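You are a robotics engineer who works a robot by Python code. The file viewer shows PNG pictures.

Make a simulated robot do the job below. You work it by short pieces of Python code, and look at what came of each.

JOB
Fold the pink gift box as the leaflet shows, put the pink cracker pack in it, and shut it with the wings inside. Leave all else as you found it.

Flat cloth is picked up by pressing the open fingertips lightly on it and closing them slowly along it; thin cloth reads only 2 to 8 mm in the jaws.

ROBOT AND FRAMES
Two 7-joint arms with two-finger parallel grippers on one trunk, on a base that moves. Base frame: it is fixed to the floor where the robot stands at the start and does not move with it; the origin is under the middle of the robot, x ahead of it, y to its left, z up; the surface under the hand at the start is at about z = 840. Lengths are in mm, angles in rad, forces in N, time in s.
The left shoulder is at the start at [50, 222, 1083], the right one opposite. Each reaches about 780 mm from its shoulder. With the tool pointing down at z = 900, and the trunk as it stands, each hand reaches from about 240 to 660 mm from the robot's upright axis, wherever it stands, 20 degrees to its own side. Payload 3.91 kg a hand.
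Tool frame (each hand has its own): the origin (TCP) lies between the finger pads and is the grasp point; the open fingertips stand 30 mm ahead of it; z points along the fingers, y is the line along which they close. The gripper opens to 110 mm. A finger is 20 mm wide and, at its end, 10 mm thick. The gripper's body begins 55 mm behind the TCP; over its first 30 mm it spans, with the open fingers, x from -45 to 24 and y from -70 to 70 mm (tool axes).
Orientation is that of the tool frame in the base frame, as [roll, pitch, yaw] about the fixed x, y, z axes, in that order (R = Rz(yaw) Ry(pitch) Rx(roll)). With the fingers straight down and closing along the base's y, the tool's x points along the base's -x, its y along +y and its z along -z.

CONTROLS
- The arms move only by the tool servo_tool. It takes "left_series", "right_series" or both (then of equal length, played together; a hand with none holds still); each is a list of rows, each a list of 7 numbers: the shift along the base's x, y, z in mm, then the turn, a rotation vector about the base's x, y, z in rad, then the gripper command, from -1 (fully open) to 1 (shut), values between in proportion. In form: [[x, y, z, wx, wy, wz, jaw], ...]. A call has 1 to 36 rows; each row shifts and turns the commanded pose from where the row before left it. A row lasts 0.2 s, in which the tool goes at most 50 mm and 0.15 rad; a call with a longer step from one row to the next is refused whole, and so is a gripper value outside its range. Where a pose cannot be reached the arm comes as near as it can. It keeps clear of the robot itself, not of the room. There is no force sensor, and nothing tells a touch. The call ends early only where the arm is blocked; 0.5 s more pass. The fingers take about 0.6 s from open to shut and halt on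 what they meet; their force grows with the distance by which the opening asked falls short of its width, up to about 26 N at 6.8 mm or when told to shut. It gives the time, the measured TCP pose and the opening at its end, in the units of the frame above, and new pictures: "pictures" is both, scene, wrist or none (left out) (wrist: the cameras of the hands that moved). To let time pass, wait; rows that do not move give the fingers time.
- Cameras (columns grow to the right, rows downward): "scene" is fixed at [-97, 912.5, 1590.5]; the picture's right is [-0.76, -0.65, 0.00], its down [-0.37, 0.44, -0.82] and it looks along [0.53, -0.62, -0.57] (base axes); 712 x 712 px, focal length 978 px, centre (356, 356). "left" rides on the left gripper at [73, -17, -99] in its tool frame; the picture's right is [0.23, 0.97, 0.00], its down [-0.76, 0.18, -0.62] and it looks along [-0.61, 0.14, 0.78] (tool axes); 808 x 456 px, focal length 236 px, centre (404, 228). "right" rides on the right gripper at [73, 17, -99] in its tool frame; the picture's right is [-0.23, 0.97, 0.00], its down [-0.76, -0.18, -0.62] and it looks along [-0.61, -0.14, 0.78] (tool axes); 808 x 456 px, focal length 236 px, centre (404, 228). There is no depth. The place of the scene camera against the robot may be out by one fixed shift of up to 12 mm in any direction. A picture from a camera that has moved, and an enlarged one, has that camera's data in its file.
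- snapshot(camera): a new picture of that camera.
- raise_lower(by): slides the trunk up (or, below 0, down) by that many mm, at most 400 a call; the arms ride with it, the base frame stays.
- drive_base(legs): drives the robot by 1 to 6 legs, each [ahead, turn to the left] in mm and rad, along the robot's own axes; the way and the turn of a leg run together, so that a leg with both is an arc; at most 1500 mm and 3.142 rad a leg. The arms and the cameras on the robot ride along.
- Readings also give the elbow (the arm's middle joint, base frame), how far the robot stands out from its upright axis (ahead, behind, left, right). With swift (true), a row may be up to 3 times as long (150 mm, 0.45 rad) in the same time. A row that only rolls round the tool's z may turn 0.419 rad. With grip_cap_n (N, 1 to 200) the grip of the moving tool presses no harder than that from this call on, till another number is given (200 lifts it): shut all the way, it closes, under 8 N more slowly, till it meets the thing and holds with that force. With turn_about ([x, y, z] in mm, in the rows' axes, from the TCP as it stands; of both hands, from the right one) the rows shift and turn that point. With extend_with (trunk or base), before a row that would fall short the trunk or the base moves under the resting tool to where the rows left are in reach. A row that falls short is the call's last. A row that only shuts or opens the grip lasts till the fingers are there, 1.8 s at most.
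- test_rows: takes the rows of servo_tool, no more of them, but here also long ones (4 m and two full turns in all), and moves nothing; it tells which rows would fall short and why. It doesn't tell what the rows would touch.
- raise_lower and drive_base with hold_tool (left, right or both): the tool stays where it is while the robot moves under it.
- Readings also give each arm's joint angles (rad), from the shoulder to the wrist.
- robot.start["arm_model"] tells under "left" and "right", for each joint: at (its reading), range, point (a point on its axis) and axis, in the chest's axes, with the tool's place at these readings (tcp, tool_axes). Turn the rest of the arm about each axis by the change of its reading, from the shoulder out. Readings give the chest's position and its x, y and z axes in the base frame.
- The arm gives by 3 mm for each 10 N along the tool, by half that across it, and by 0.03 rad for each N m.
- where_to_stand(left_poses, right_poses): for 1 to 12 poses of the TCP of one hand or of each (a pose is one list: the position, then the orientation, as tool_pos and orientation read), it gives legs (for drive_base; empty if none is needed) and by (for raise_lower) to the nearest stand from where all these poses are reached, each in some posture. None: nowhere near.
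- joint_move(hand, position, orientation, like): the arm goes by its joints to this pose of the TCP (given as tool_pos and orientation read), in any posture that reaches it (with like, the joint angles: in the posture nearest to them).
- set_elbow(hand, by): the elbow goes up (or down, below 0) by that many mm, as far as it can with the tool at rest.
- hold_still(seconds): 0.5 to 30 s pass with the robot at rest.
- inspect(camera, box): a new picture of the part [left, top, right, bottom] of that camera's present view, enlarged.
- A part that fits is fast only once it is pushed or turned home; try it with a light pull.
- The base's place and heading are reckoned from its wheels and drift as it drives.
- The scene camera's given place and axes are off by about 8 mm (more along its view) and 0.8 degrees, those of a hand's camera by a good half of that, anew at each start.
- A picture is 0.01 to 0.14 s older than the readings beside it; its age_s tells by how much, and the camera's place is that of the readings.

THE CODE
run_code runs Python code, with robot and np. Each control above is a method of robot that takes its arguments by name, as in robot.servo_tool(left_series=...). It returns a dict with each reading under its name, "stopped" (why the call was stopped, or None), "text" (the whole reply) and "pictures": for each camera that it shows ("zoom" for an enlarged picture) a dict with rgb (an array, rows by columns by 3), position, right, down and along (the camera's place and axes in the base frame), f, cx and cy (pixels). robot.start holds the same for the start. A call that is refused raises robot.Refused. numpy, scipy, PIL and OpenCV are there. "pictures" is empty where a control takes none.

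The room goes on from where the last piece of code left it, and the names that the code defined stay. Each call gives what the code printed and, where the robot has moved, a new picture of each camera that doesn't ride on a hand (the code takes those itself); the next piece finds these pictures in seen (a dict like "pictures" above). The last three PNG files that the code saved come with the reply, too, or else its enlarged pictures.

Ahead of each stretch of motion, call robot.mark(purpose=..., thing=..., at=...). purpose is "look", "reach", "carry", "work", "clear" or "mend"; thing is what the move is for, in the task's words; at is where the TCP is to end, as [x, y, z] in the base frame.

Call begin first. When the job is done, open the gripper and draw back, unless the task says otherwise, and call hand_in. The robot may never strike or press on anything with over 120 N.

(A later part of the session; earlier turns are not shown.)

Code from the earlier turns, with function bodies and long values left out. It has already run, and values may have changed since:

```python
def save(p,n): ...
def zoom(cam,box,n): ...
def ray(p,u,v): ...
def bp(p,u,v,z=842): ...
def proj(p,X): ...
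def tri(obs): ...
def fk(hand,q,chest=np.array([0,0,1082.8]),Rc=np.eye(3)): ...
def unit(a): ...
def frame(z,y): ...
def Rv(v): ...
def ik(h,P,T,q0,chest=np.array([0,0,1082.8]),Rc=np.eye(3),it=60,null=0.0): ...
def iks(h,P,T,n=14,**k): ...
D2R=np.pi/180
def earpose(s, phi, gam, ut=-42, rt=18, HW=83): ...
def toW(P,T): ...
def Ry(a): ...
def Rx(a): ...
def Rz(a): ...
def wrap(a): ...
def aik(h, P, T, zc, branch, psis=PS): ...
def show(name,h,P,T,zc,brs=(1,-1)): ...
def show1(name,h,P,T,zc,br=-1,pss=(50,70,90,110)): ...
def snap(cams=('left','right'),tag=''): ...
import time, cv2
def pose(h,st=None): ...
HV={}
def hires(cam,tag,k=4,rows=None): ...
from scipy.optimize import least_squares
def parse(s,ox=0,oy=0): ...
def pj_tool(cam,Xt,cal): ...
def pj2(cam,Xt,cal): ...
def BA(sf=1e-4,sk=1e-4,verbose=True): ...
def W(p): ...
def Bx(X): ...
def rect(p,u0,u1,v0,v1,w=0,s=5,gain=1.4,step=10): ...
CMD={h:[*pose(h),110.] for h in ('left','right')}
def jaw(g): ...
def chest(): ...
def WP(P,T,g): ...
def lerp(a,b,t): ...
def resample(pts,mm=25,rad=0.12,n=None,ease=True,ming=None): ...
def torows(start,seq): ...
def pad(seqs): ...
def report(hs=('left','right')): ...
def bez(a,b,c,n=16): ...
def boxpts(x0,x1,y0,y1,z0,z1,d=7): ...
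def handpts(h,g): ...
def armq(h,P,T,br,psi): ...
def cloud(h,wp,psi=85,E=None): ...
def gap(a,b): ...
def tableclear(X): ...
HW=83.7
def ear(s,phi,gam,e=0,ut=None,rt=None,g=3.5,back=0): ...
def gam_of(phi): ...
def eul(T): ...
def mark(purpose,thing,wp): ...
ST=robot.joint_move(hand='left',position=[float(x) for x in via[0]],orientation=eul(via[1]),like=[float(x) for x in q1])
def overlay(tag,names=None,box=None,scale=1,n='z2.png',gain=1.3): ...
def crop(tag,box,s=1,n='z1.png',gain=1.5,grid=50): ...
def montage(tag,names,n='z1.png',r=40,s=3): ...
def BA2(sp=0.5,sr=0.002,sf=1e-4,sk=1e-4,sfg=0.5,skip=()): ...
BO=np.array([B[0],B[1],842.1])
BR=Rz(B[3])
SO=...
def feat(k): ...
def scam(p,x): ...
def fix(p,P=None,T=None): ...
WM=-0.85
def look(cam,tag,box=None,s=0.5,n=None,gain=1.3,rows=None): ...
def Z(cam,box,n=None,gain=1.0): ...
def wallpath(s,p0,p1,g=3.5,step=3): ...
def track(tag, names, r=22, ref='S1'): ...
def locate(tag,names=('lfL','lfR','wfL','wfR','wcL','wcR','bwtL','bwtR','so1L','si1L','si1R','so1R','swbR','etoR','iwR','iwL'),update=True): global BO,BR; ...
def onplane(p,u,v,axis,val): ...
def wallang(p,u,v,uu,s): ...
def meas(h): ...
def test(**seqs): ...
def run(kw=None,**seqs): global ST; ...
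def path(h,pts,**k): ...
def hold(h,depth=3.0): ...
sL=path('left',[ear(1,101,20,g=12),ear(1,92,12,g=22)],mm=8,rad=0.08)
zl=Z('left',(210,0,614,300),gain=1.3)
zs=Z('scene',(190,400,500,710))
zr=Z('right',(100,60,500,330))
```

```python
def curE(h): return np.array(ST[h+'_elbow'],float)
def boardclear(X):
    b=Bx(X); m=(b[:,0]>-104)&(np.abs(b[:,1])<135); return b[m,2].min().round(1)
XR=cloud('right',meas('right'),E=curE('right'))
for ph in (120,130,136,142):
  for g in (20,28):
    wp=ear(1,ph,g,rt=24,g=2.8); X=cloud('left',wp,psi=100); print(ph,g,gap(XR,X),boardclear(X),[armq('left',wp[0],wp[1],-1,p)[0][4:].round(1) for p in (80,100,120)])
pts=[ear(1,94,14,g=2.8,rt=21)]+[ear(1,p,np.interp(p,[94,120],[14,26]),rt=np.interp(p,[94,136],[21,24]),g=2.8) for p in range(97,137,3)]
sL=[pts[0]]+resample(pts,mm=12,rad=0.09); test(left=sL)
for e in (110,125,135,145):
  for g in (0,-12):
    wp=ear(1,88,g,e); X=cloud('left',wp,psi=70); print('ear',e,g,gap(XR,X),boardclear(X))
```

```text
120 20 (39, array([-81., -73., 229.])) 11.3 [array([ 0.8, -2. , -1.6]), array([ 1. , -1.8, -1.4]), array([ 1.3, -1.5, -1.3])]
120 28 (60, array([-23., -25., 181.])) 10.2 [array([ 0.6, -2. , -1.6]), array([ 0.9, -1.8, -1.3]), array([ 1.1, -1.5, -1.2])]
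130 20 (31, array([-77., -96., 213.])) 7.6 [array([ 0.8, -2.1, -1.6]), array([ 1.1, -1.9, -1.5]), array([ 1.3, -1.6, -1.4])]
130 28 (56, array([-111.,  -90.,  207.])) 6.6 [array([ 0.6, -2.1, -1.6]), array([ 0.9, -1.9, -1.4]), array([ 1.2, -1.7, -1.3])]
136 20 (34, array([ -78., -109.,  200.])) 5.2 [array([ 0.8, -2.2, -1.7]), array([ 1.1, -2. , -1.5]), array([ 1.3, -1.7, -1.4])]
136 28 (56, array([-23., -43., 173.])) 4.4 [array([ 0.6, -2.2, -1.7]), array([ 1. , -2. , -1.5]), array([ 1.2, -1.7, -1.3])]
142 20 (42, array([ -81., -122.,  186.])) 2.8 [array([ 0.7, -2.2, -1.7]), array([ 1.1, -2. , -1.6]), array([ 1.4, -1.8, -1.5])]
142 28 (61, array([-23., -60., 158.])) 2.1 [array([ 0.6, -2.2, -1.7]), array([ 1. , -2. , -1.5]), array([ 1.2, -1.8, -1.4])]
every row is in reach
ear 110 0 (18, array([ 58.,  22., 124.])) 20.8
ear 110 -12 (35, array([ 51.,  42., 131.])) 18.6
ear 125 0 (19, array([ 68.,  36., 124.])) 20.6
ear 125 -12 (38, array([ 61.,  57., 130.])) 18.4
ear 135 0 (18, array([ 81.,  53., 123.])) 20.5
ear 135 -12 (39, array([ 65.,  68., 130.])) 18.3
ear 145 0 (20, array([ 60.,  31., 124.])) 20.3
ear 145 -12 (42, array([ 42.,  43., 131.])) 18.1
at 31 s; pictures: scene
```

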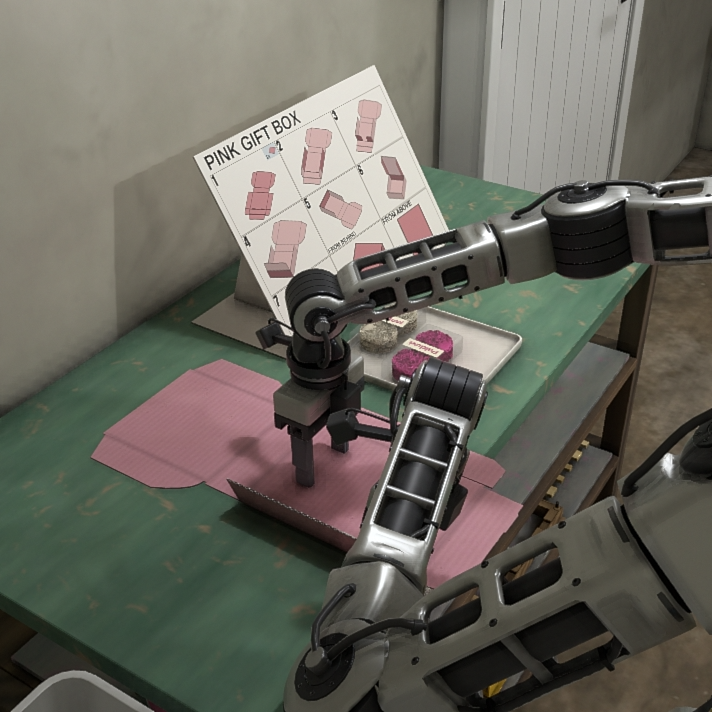

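```python
pts=[ear(1,93,13,g=2.8,rt=21)]+[ear(1,p,np.interp(p,[93,120],[13,24]),rt=np.interp(p,[93,138],[21,24.5]),g=2.8) for p in range(96,139,3)]
sL=[pts[0],pts[0]]+resample(pts,mm=12,rad=0.09)
mark('work','pink gift box (left wall)',sL[-1])
run(left=sL,right=hold('right'))
zl=Z('left',(210,0,614,300),gain=1.3); zs=Z('scene',(190,400,500,710)); zr=Z('right',(100,60,500,330))
```

```text
['t: 33.7'] stopped: None chest z 1209.5
left tcp [-47.4  45.6  35.6] tip [-35.2  66.   17.3] err [-0.6  0.5  1.7] [-0.002 -0.005  0.005] open 2.9 q [ 1.3  -0.01 -2.05  1.62  0.99 -2.01 -1.51]
right tcp [122.9 -13.2  30.1] tip [122.8 -13.1   0.1] err [ 0.2 -0.   3.1] [0.002 0.003 0.002] open 60.3 q [ 1.29 -0.15 -1.61  0.59 -1.72  1.35  0.72]
at 34 s; pictures: scene, v_left.png, v_scene.png, v_right.png
```

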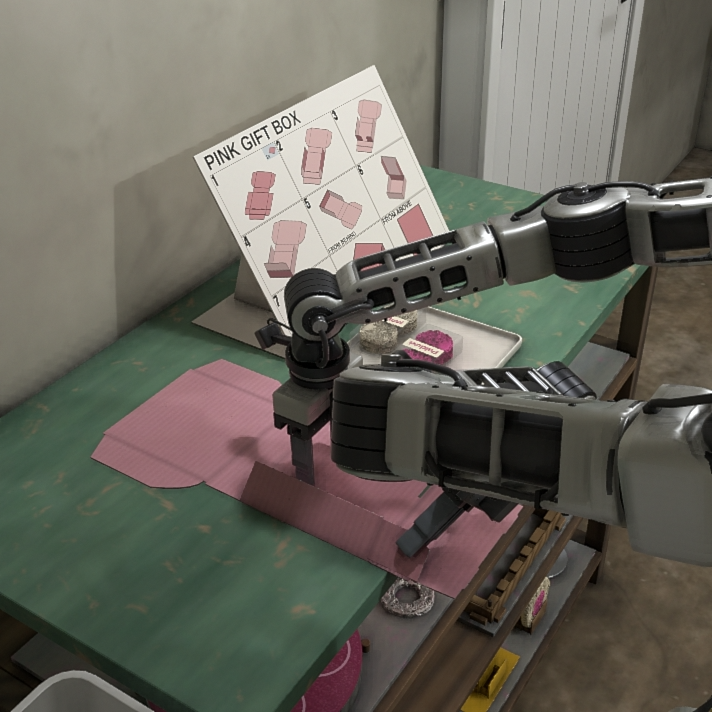

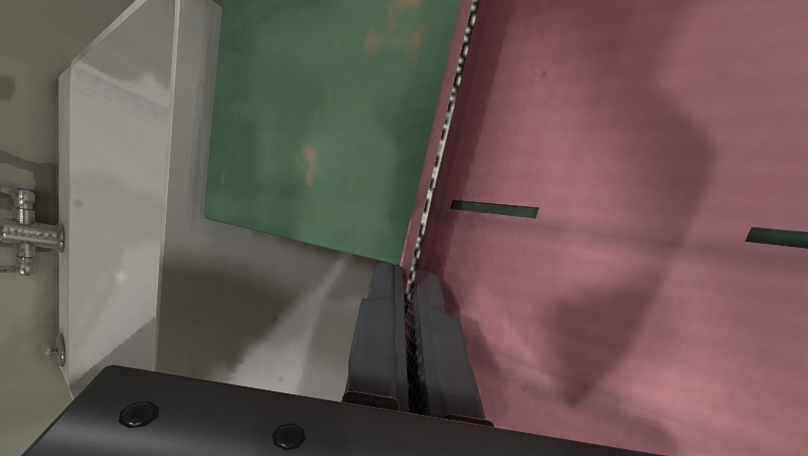

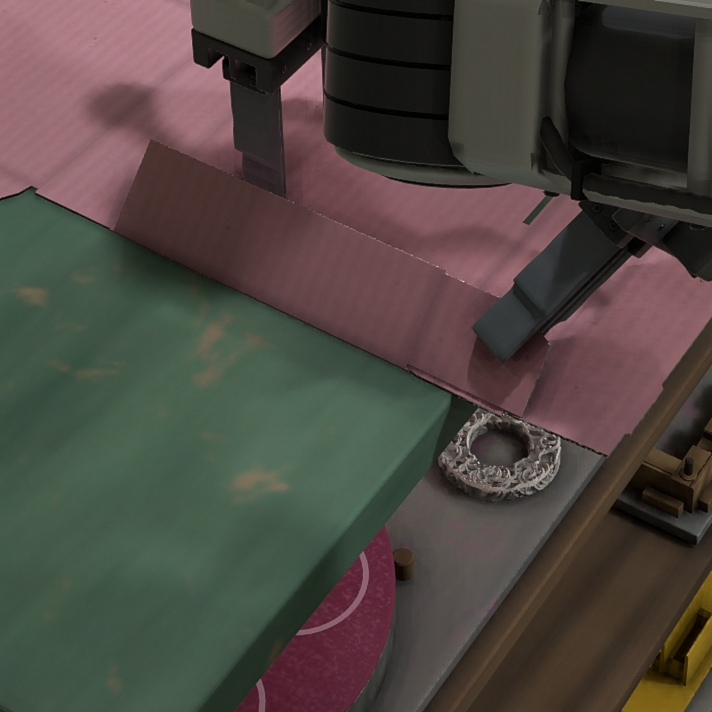

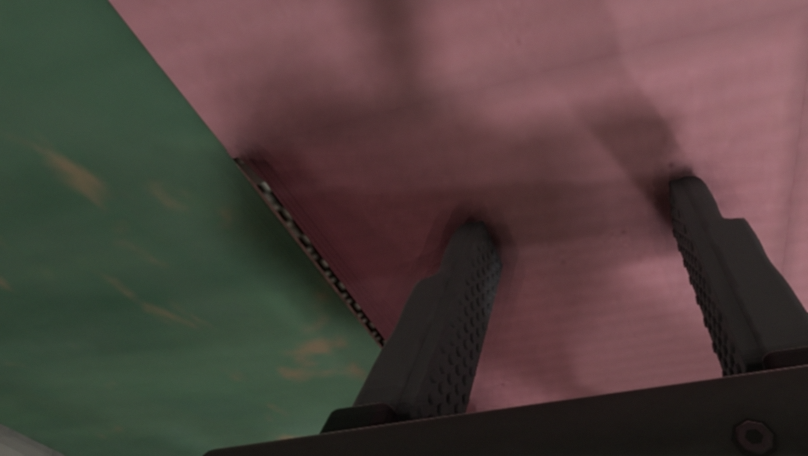

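```python
print(wallang(zs,152,140,170.2,1))
pts=[ear(1,p,np.interp(p,[88,120],[3,24]),rt=np.interp(p,[93,138],[21,24.5]),g=np.interp(p,[88,115,125],[18,10,2.8])) for p in range(135,87,-3)]
sL=path('left',pts,mm=14,rad=0.11)
run(left=sL,right=hold('right'))
zl=Z('left',(210,0,614,300),gain=1.3); zs=Z('scene',(190,400,500,710)); zr=Z('right',(100,60,500,330))
```

```text
(array([170.2,  50.1,  32.7]), 135.0, 47.5)
['t: 36.9'] stopped: None chest z 1211.3
left tcp [-37.8  82.9  47.6] tip [-35.3  82.9  17.7] err [ 0.2 -0.8 -2.5] [ 0.001 -0.006 -0.008] open 17.1 q [ 1.38  0.63 -1.81  1.96  1.21 -1.3  -1.7 ]
right tcp [123.  -13.1  30. ] tip [123.  -13.1   0. ] err [0.1 0.1 3. ] [0.002 0.002 0.004] open 60.3 q [ 1.29 -0.16 -1.61  0.58 -1.72  1.34  0.72]
at 37 s; pictures: scene, v_left.png, v_scene.png, v_right.png
```

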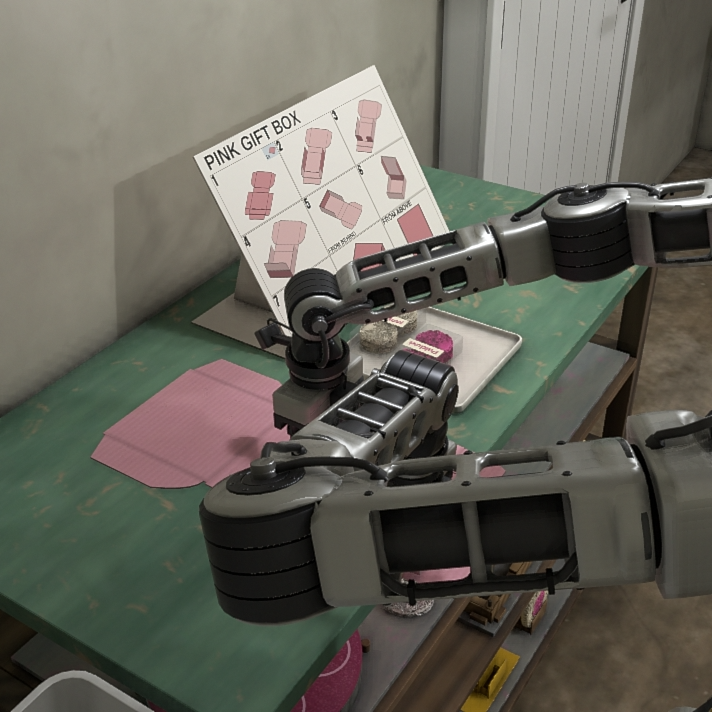

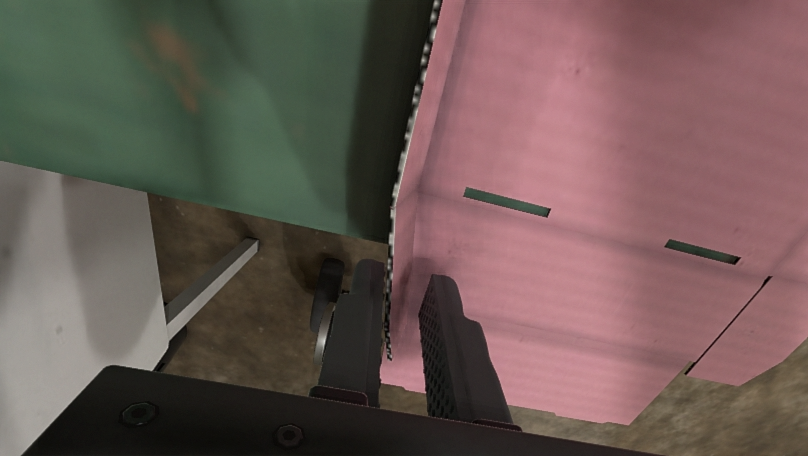

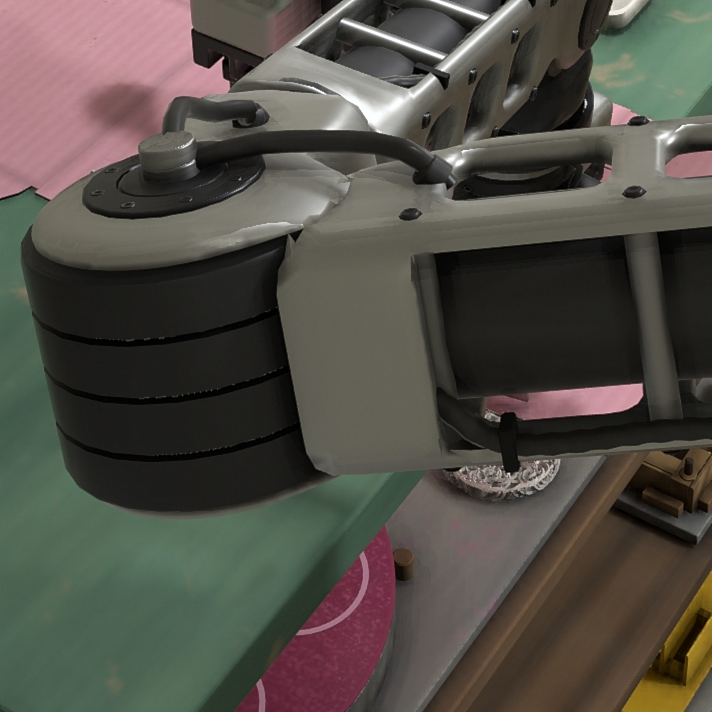

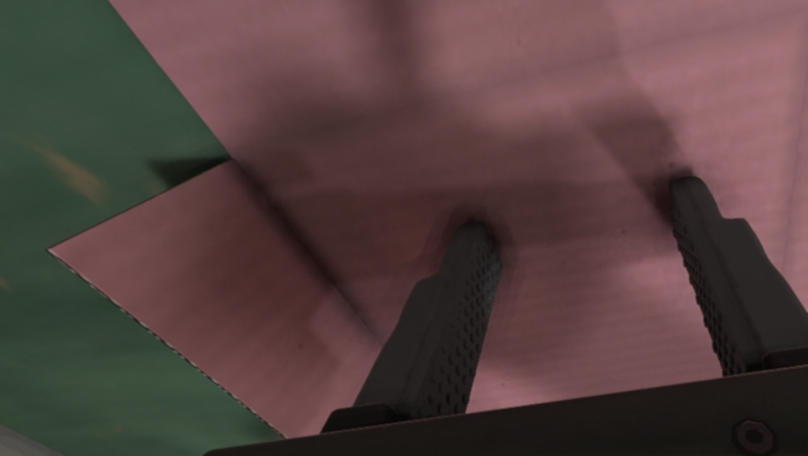

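```python
def wallfit(p,u,v,uu,s,r=48.0):
    a=np.arange(20,181,0.1)*D2R; X=W(np.c_[np.full_like(a,uu),s*(HW+r*np.cos(a)),WM+r*np.sin(a)]); e=np.linalg.norm(proj(p,X)-[u,v],axis=1); i=e.argmin(); return round(a[i]/D2R,1),e[i].round(1)
print(wallfit(zr,49,250,170.2,1),wallfit(zl,394,207,0,1))
zl2=Z('left',(360,120,440,250),gain=2.0)
```

```text
(77.4, 8.8) (75.6, 2.6)
at 37 s; pictures: v_left.png
```

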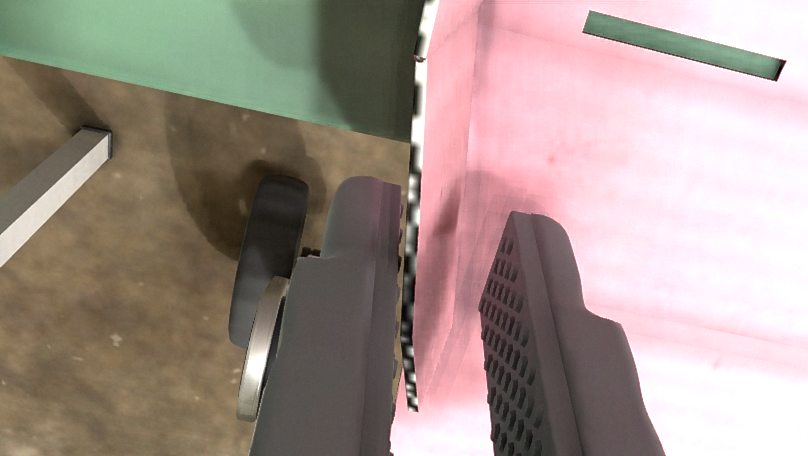

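```python
def sidepush(s,vc,wc,uc=12,gam=25,g=40):
    # outer finger's lowest inner corner at (uc, s*vc, wc)
    gam*=D2R; T=frame([np.sin(gam),0,-np.cos(gam)],[0,-1,0])
    return WP(np.array([uc,s*vc,wc])-T@np.array([-10,-s*g/2,30]),T,g)
def sidearc(s,phi,r=30,**k):
    a=phi*D2R; return sidepush(s,HW+r*np.cos(a)+1.3*np.sin(a),WM+r*np.sin(a)-1.3*np.cos(a),**k)
XR=cloud('right',meas('right'),E=curE('right'))
pA=[sidepush(1,106,22,uc=-35,gam=10,g=36),sidepush(1,107,27,uc=12)]
pB=[sidearc(1,p) for p in range(90,171,5)]
for wp in pA+pB[::4]:
    X=cloud('left',wp,psi=90); print(Bx(wp[0]).round(),gap(XR,X),boardclear(X))
sA=path('left',pA,mm=14,rad=0.1); sB=resample([pA[-1]]+pB,mm=9); test(left=sA+sB)
```

```text
[-30.  88.  53.] (65, array([ 51.,  85., 157.])) 22.0
[ 8. 87. 58.] (69, array([ 60.,  84., 180.])) 27.0
[ 8. 65. 61.] (51, array([ 60.,  62., 182.])) 29.1
[ 8. 55. 59.] (44, array([ 60.,  52., 180.])) 27.8
[ 8. 45. 54.] (39, array([ 60.,  42., 176.])) 23.0
[ 8. 38. 47.] (31, array([ 60.,  35., 168.])) 15.3
[ 8. 34. 37.] (24, array([ 60.,  31., 158.])) 5.6
every row is in reach
at 37 s; pictures: scene
```

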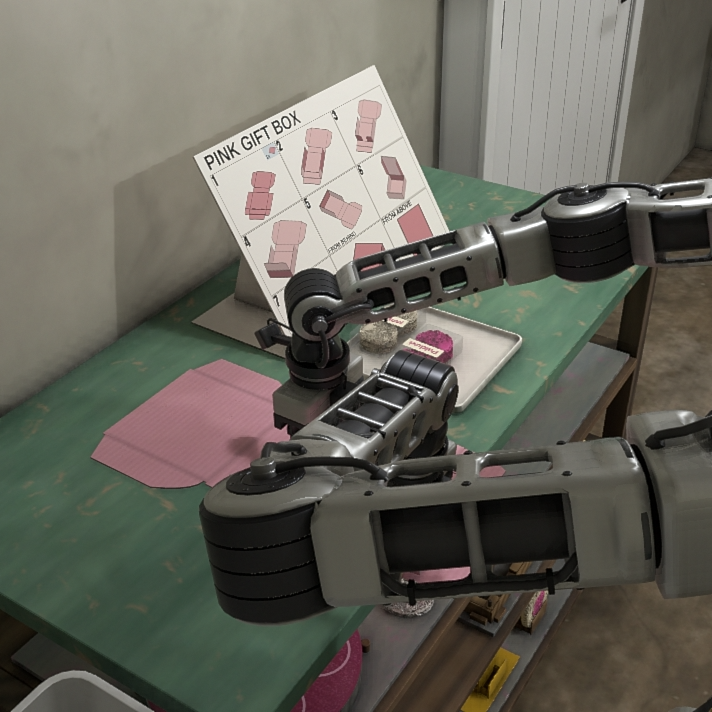

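```python
mark('work','pink gift box (left wall)',sB[-1])
run(left=sA,right=hold('right'))
zl=Z('left',(210,60,614,340),gain=1.3); zr=Z('right',(80,60,480,330))
```

```text
['t: 38.3'] stopped: None chest z 1209.6
left tcp [ 7.9 86.8 60.2] tip [20.4 86.7 33. ] err [-0.5 -0.2  1.8] [-0.001  0.004 -0.002] open 39.3 q [ 1.4   0.65 -1.87  2.03  0.81 -1.26 -1.52]
right tcp [123.3 -13.3  28.9] tip [123.5 -13.4  -1.1] err [ 0.3 -0.2  1.9] [-0.001 -0.006  0.005] open 60.3 q [ 1.29 -0.15 -1.62  0.59 -1.73  1.34  0.72]
at 38 s; pictures: scene, v_left.png, v_right.png
```

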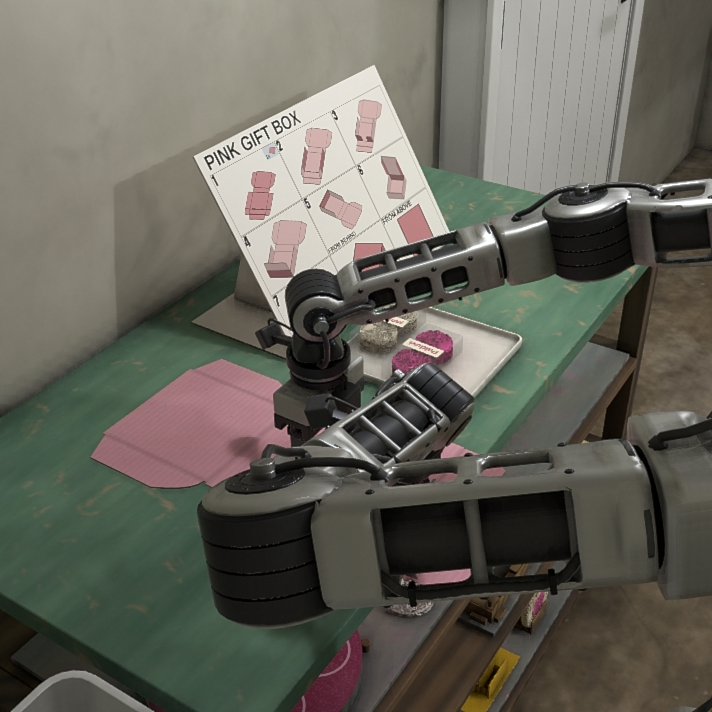

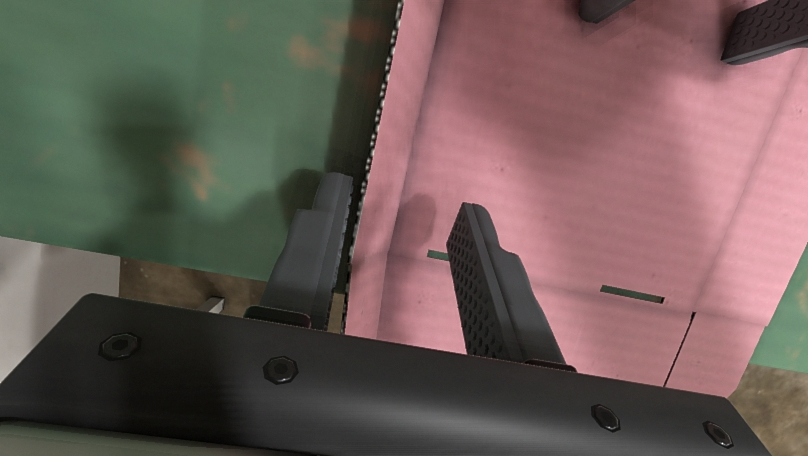

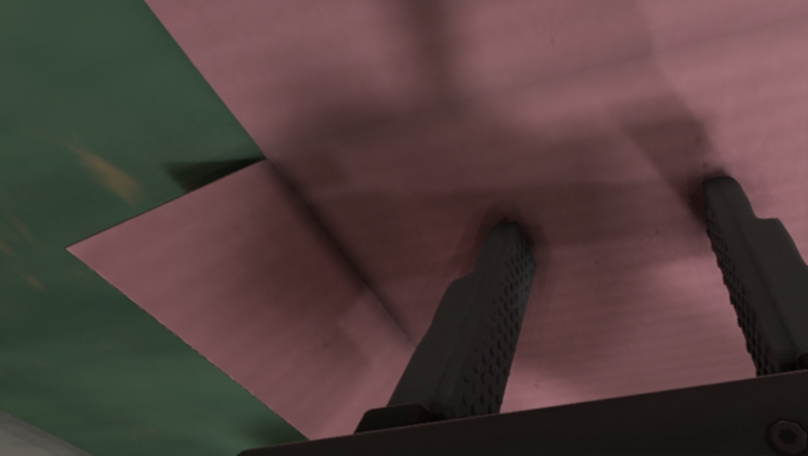

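```python
print(wallfit(zr,66,248,170.2,1),wallfit(zl,384,90,60,1))
sB=path('left',pB,mm=9)
run(left=sB+[sB[-1]]*2,right=hold('right'))
zl=Z('left',(210,60,614,340),gain=1.3); zr=Z('right',(80,60,480,330))
```

```text
(71.6, 3.4) (66.5, 6.6)
['t: 41.0'] stopped: None chest z 1209.4
left tcp [10.4 34.  41.4] tip [23.3 34.5 14.3] err [ 2.  -0.3  4.3] [ 0.014 -0.009  0.005] open 40.6 q [ 1.35  0.45 -1.86  1.9   0.78 -1.32 -1.45]
right tcp [123.4 -13.3  28.9] tip [123.5 -13.2  -1.1] err [0.1 0.1 1.9] [ 0.002 -0.004  0.002] open 60.3 q [ 1.29 -0.16 -1.61  0.57 -1.72  1.34  0.71]
at 41 s; pictures: scene, v_left.png, v_right.png
```

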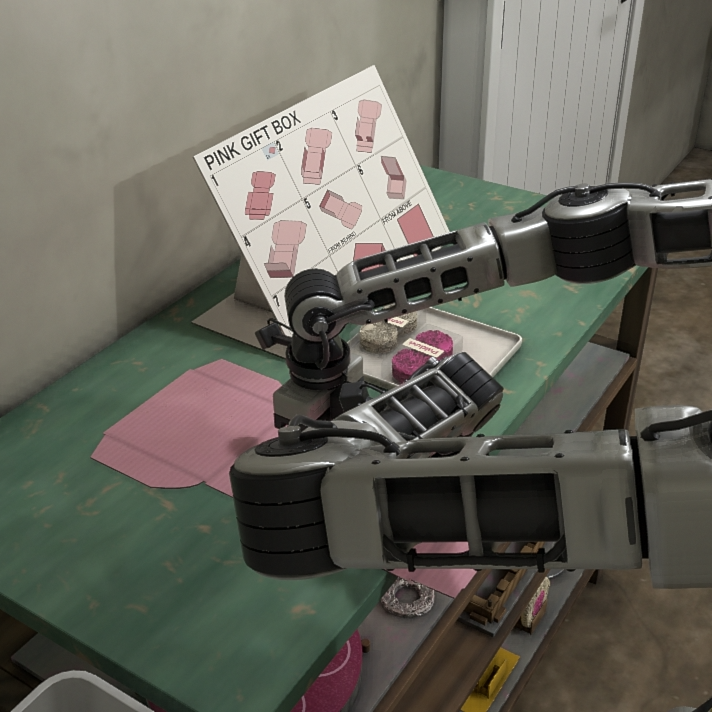

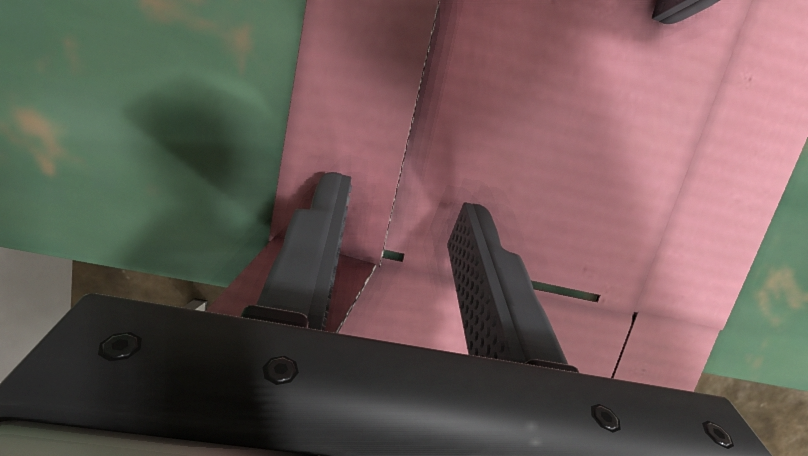

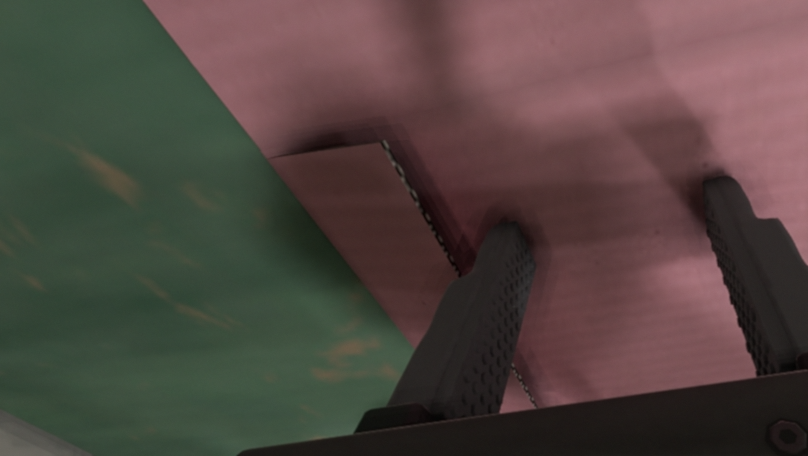

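```python
print(wallfit(zr,384,141,170.2,1),wallfit(zl,380,262,0,1))
pts=[sidearc(1,p) for p in (150,135,120,105,90)]+[sidepush(1,100,29,gam=22)]
run(left=path('left',pts,mm=14),right=hold('right'))
zl=Z('left',(210,60,614,340),gain=1.3); zr=Z('right',(80,60,480,330))
```

```text
(162.7, 3.8) (180.9, 3.6)
['t: 43.5'] stopped: None chest z 1209.5
left tcp [ 8.3 79.9 54.4] tip [19.3 79.5 26.5] err [-1.8 -0.1 -6.2] [-0.014  0.007 -0.005] open 39.6 q [ 1.39  0.62 -1.85  1.98  0.88 -1.25 -1.57]
right tcp [123.8 -13.2  28.8] tip [123.6 -13.2  -1.2] err [0.4 0.  1.8] [0.002 0.008 0.003] open 60.3 q [ 1.29 -0.18 -1.61  0.53 -1.72  1.35  0.69]
at 43 s; pictures: scene, v_left.png, v_right.png
```

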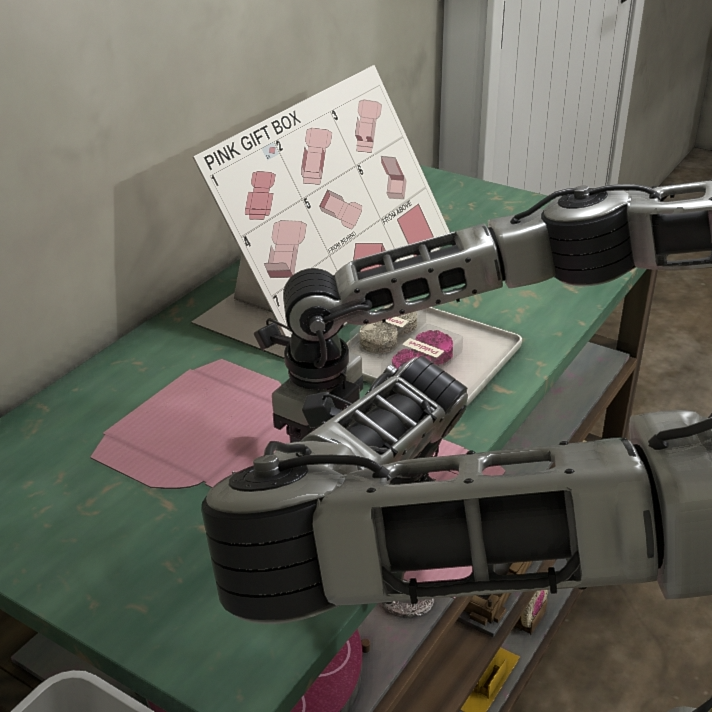

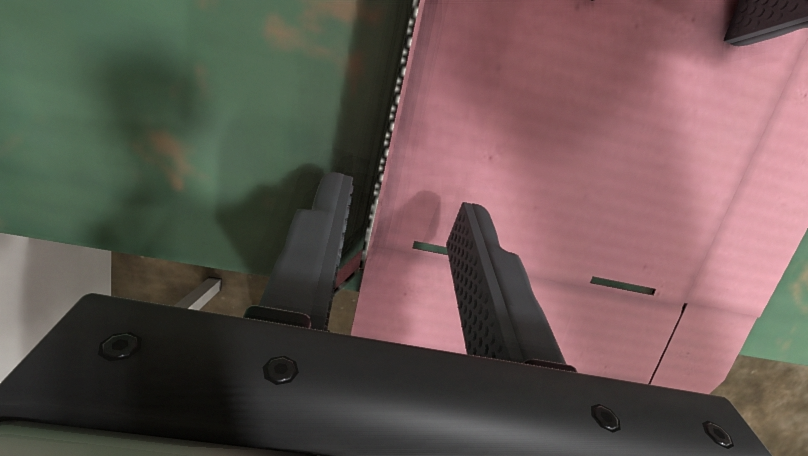

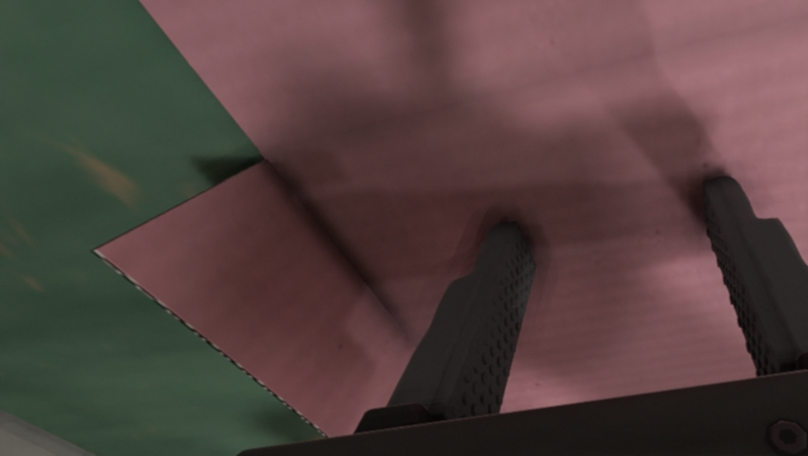

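```python
print(wallfit(zr,94,251,170.2,1),wallfit(zl,396,100,55,1))
print(ST['text'])
c,Rc=chest()
for h in ('left','right'):
    P,T,pts,_=fk(h,np.array(ST[h+'_joint angles']),np.array([0,0,1082.8])*0+c,Rc); print(h,Bx(P),Bx(pose(h)[0]),Bx(pts[3]),Bx(curE(h)))
zl2=Z('left',(340,170,440,280),gain=2.0)
zs=Z('scene',(190,400,500,710))
```

```text
(83.4, 4.1) (80.1, 4.5)
t: 43.5
left_tool_pos: [368.4, 365.1, 896.5]
left_orientation: [3.126, -0.377, 0.135]
left_opening: 39.6
left_joint angles: [1.389, 0.625, -1.847, 1.979, 0.883, -1.246, -1.573]
left_elbow: [213.8, 621.1, 1158.3]
right_tool_pos: [495.4, 288.3, 870.9]
right_orientation: [-3.14, 0.008, 0.144]
right_opening: 60.3
right_joint angles: [1.29, -0.178, -1.611, 0.534, -1.716, 1.349, 0.691]
right_elbow: [295.9, 95.9, 1129.4]
left joints allow a turn about the tool's z of: [1.745, -5.76]
right joints allow a turn about the tool's z of: [2.269, -3.665]
trunk travel left (down, up): [-452.0, 30.0]
robot x, y, heading: [-42.7, 210.2, 0.102]
stands out: [646.0, 293.0, 445.0, 293.0]
chest position: [-45.8, 209.6, 1209.5]
chest axes: [[0.995, 0.0997, 0.0041], [-0.0997, 0.995, 0.0006], [-0.004, -0.001, 1.0]]
left [ 9.5718 77.9579 54.7519] [ 8.2621 79.9384 54.4   ] [-112.3237  351.5459  317.8896] [-110.5855  354.3695  316.2   ]
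right [125.0965 -14.6698  29.6369] [123.8071 -13.2098  28.8   ] [-100.3127 -179.7611  287.6967] [ -99.7076 -177.0975  287.3   ]
at 43 s; pictures: v_left.png, v_scene.png
```

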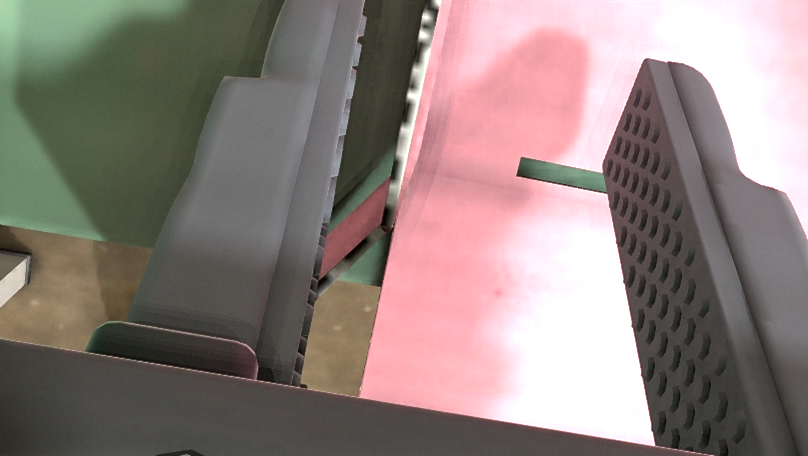

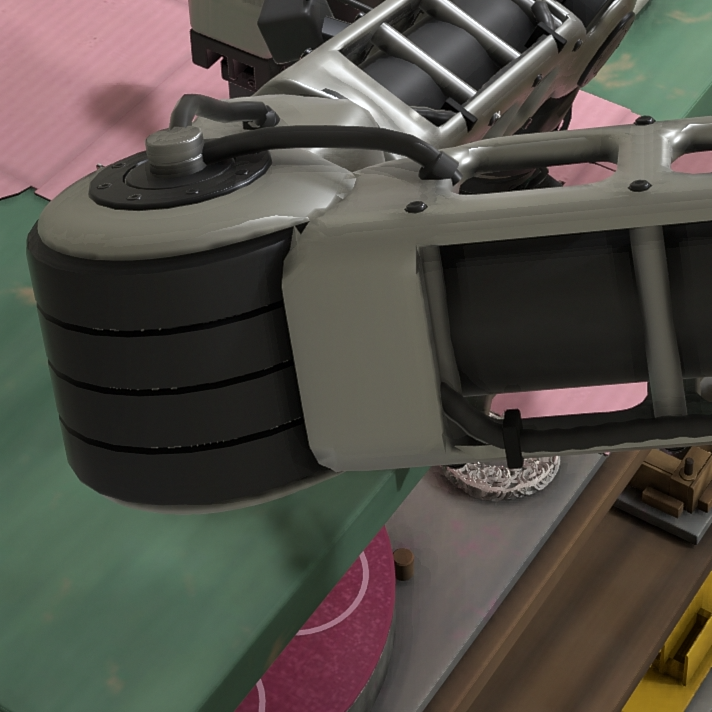

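```python
print('ear edge',onplane(zl2,385,228,2,45),onplane(zl2,320,285,2,45))
def test(**seqs):
    seqs=pad(seqs); r=robot.test_rows(**{h+'_series':torows(CMD[h],s[:36]) for h,s in seqs.items()}); print(r['text'])
def run(kw=None,**seqs):
    global ST
    seqs=pad(seqs); n=len(next(iter(seqs.values())))
    for i in range(0,n,36):
        r=robot.servo_tool(**{h+'_series':torows(CMD[h],s[i:i+36]) for h,s in seqs.items()},**(kw or {})); ST=r
        for h,s in seqs.items(): CMD[h]=list(s[i:i+36][-1])
        extra=[l for l in r['text'].split('\n') if not any(l.startswith(k) for k in ('left_','right_','trunk travel','robot x','stands out','chest','left joints','right joints'))]
        print(extra,'stopped:',r['stopped'],'chest',r['chest position'],r['chest axes'][0])
        if r['stopped']: 
            report(); raise RuntimeError('stopped')
    report()
def path(h,pts,**k): return resample([CMD[h]]+list(pts),**k)
CMD['left']=meas('left'); CMD['left'][0]=CMD['left'][0]+[0,0,1.0]
CMD['right'][0]=CMD['right'][0].copy(); CMD['right'][0][2]=BO[2]+30-20.5
hR=[CMD['right'][0]+[0,0,16.5],CMD['right'][1],60]
def earpush(s,u,v,w=22,gam=10,g=42):
    # centre of the inner finger's tip at (u, s*v, w)
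    gam*=D2R; T=frame([np.sin(gam),0,-np.cos(gam)],[0,-1,0])
    return WP(np.array([u,s*v,w])-T@np.array([0,s*(g/2+5),30]),T,g)
hop=[earpush(1,19,58,52,gam=20),earpush(1,15,72,60,gam=18),earpush(1,8,115,60,gam=12),earpush(1,4,129,48,gam=9),earpush(1,0,130,24,gam=8)]
sL=path('left',hop,mm=20)
mark('reach','pink gift box (left ear)',sL[-1])
run(left=sL,right=path('right',[hR],n=4))
zl=Z('left',(210,0,614,300),gain=1.3); zs=Z('scene',(190,400,500,710))
```

```text
ear edge [-0.5 92.2 45. ] [-10.1  99.3  45. ]
['t: 46.0'] stopped: None chest [-43.1, 211.7, 1209.8] [0.995, 0.0998, 0.0005]
left tcp [ -3.3 156.2  54.2] tip [  0.8 156.3  24.5] err [0.9 0.2 0.5] [0.006 0.002 0.   ] open 42.2 q [ 1.44  0.83 -1.85  1.96  1.2  -1.22 -1.89]
right tcp [123.4 -13.2  29.2] tip [123.1 -13.2  -0.8] err [0.  0.1 3.2] [-0.     0.009 -0.003] open 60.3 q [ 1.3  -0.15 -1.61  0.59 -1.72  1.35  0.73]
at 46 s; pictures: scene, v_left.png, v_scene.png
```

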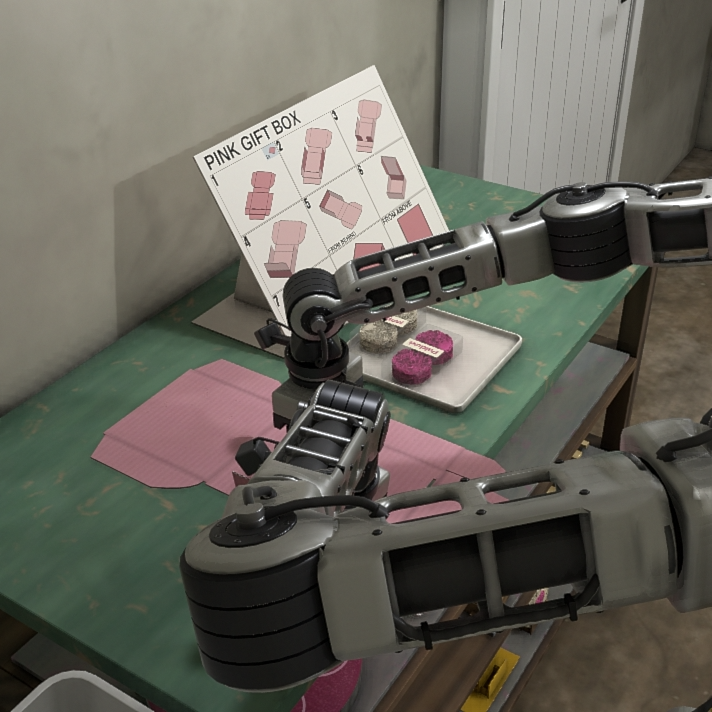

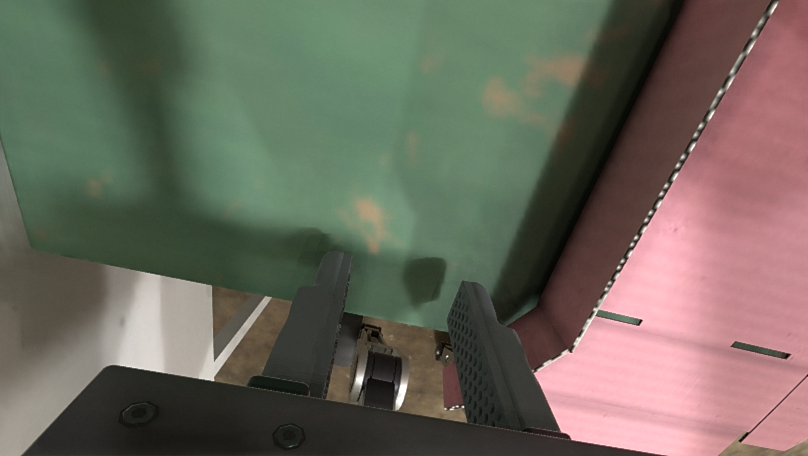

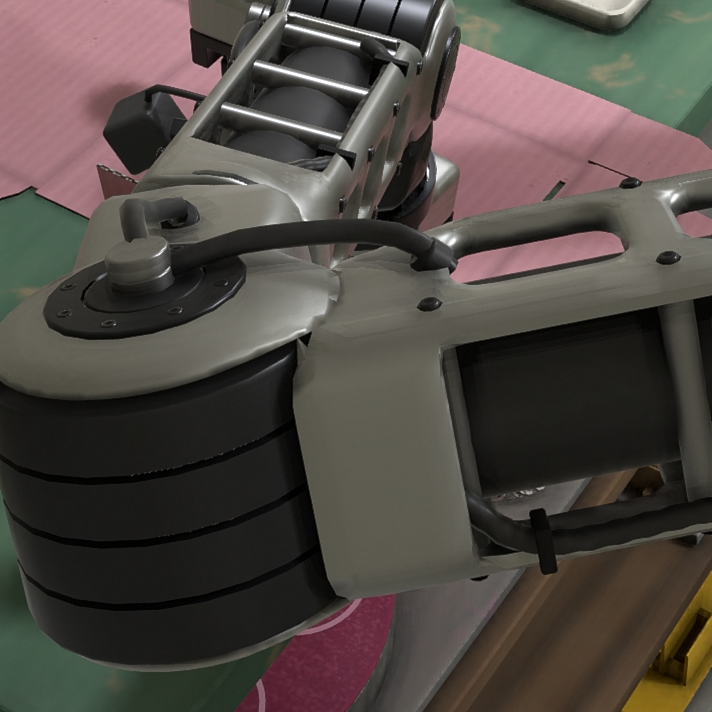

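```python
def earsweep(s,a0):
    pts=[]
    for a in np.arange(a0,131,10):
        R=39; gam=np.interp(a,[-90,20,110],[8,8,29]); vh=np.interp(a,[-90,0,90],[89,85,87])
        g=np.interp(a,[0,90,130],[42,42,32]); pts.append(earpush(s,-R*np.cos(a*D2R),vh-R*np.sin(a*D2R),23,gam,g))
    pts+=[earpush(s,29,64,23,30,20),earpush(s,31,71.5,23,30,9)]
    return pts
pts=earsweep(1,-80); XR=cloud('right',meas('right'),E=curE('right'))
print([gap(XR,cloud('left',p,psi=90))[0] for p in pts[-8:]])
sL=path('left',pts,mm=11,rad=0.1); print(len(sL))
mark('work','pink gift box (left ear)',sL[-1])
n1=[i for i,p in enumerate(sL) if Bx(p[0]+30*p[1][:,2])[0]>0 and i>5][0]
run(left=sL[:n1])
zl=Z('left',(210,0,614,300),gain=1.3); zr=Z('right',(80,60,480,330))
```

```text
[69, 69, 68, 69, 67, 67, 67, 66]
15
['t: 48.7'] stopped: None chest [-43.6, 212.0, 1207.9] [0.995, 0.0998, 0.0005]
left tcp [-16.1  73.5  51. ] tip [-5.  73.5 23.1] err [ 1.6 -0.9  0.2] [0.001 0.007 0.003] open 42.4 q [ 1.4   0.6  -1.89  2.07  0.84 -1.3  -1.46]
right tcp [123.4 -13.3  29.2] tip [123.1 -13.3  -0.8] err [0.  0.  3.2] [-0.     0.009 -0.003] open 60.3 q [ 1.3  -0.15 -1.61  0.6  -1.72  1.36  0.73]
at 49 s; pictures: scene, v_left.png, v_right.png
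```

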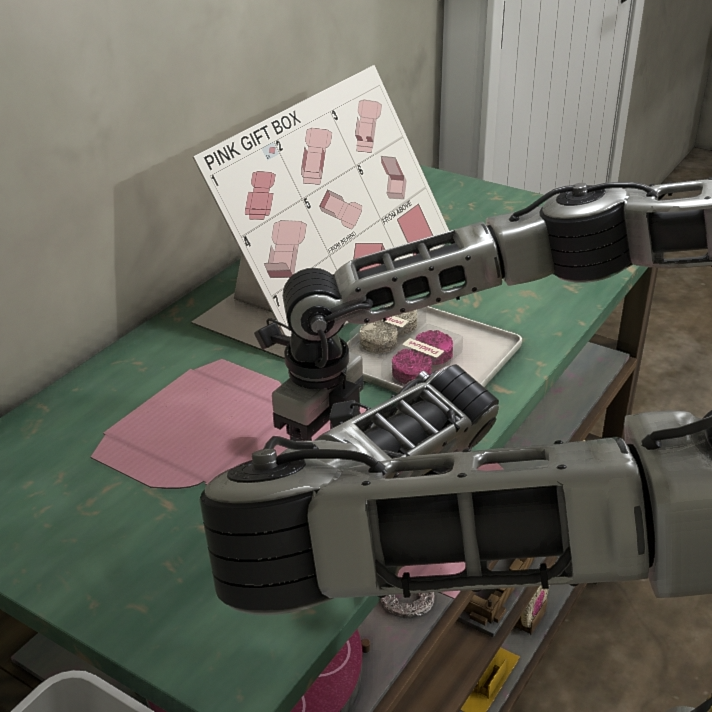

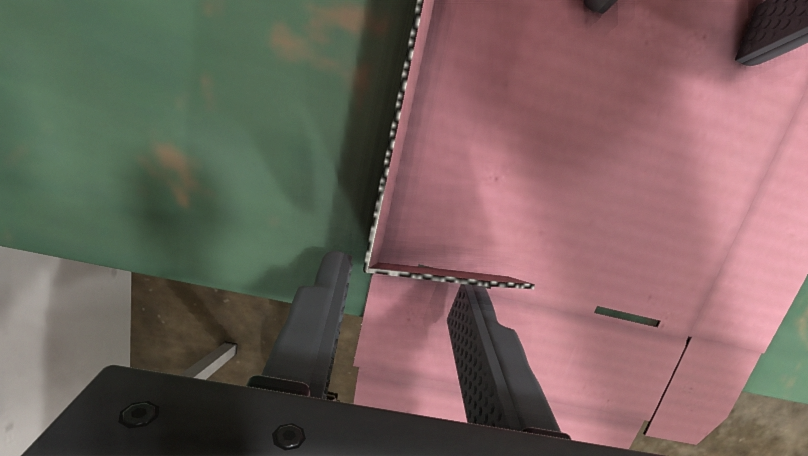

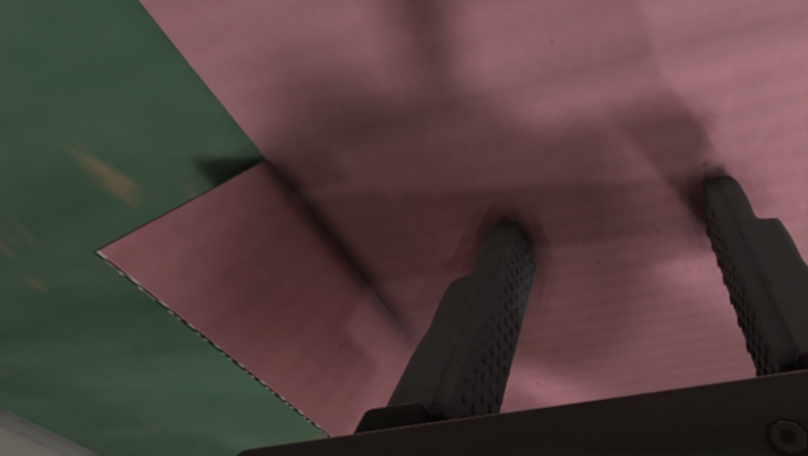

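```python
fin=sL[n1:]+[sL[-1]]*2
run(left=fin)
zl=Z('left',(310,80,514,260),gain=1.3)
```

```text
['t: 50.0'] stopped: None chest [-43.6, 212.0, 1207.9] [0.995, 0.0998, 0.0006]
left tcp [16.4 81.4 48.5] tip [31.2 81.3 22.4] err [ 0.4  0.4 -0.5] [-0.001  0.01   0.001] open 9.0 q [ 1.39  0.62 -1.91  2.02  0.69 -1.26 -1.44]
right tcp [123.4 -13.3  29.2] tip [123.1 -13.3  -0.8] err [0.  0.  3.2] [-0.     0.009 -0.003] open 60.3 q [ 1.3  -0.15 -1.61  0.6  -1.72  1.36  0.73]
at 50 s; pictures: scene, v_left.png
```

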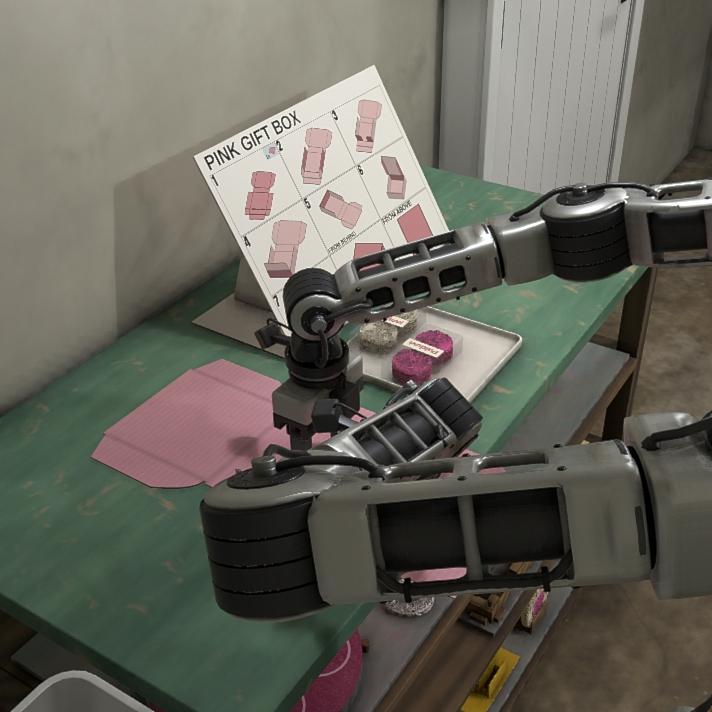

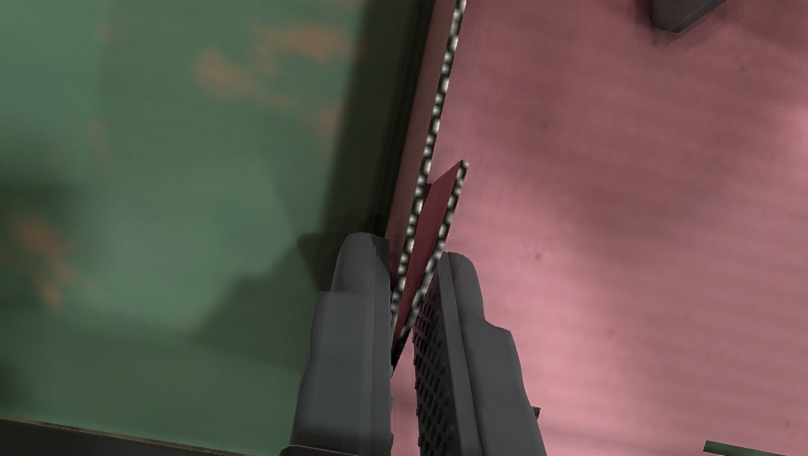

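```python
pts=[earpush(1,24,55,25,28,36),earpush(1,5,50,32,22,42),earpush(1,-5,50,55,16,48),earpush(1,-8,50,85,10,54)]
sL=path('left',pts,mm=16); mark('clear','pink gift box (left ear)',sL[-1])
run(left=sL)
zl=Z('left',(260,60,564,290),gain=1.3); zr=Z('right',(80,60,480,330))
```

```text
['t: 51.8'] stopped: None chest [-43.6, 212.0, 1207.9] [0.995, 0.0998, 0.0006]
left tcp [-11.7  83.9 112.9] tip [-6.5 83.9 83.4] err [ 1.5  1.9 -1.6] [ 0.002 -0.     0.001] open 53.8 q [ 1.54  0.65 -1.76  2.02  1.28 -1.38 -1.7 ]
right tcp [123.4 -13.3  29.2] tip [123.1 -13.3  -0.8] err [0.  0.  3.2] [-0.     0.009 -0.003] open 60.3 q [ 1.3  -0.15 -1.61  0.6  -1.72  1.36  0.73]
at 52 s; pictures: scene, v_left.png, v_right.png
```

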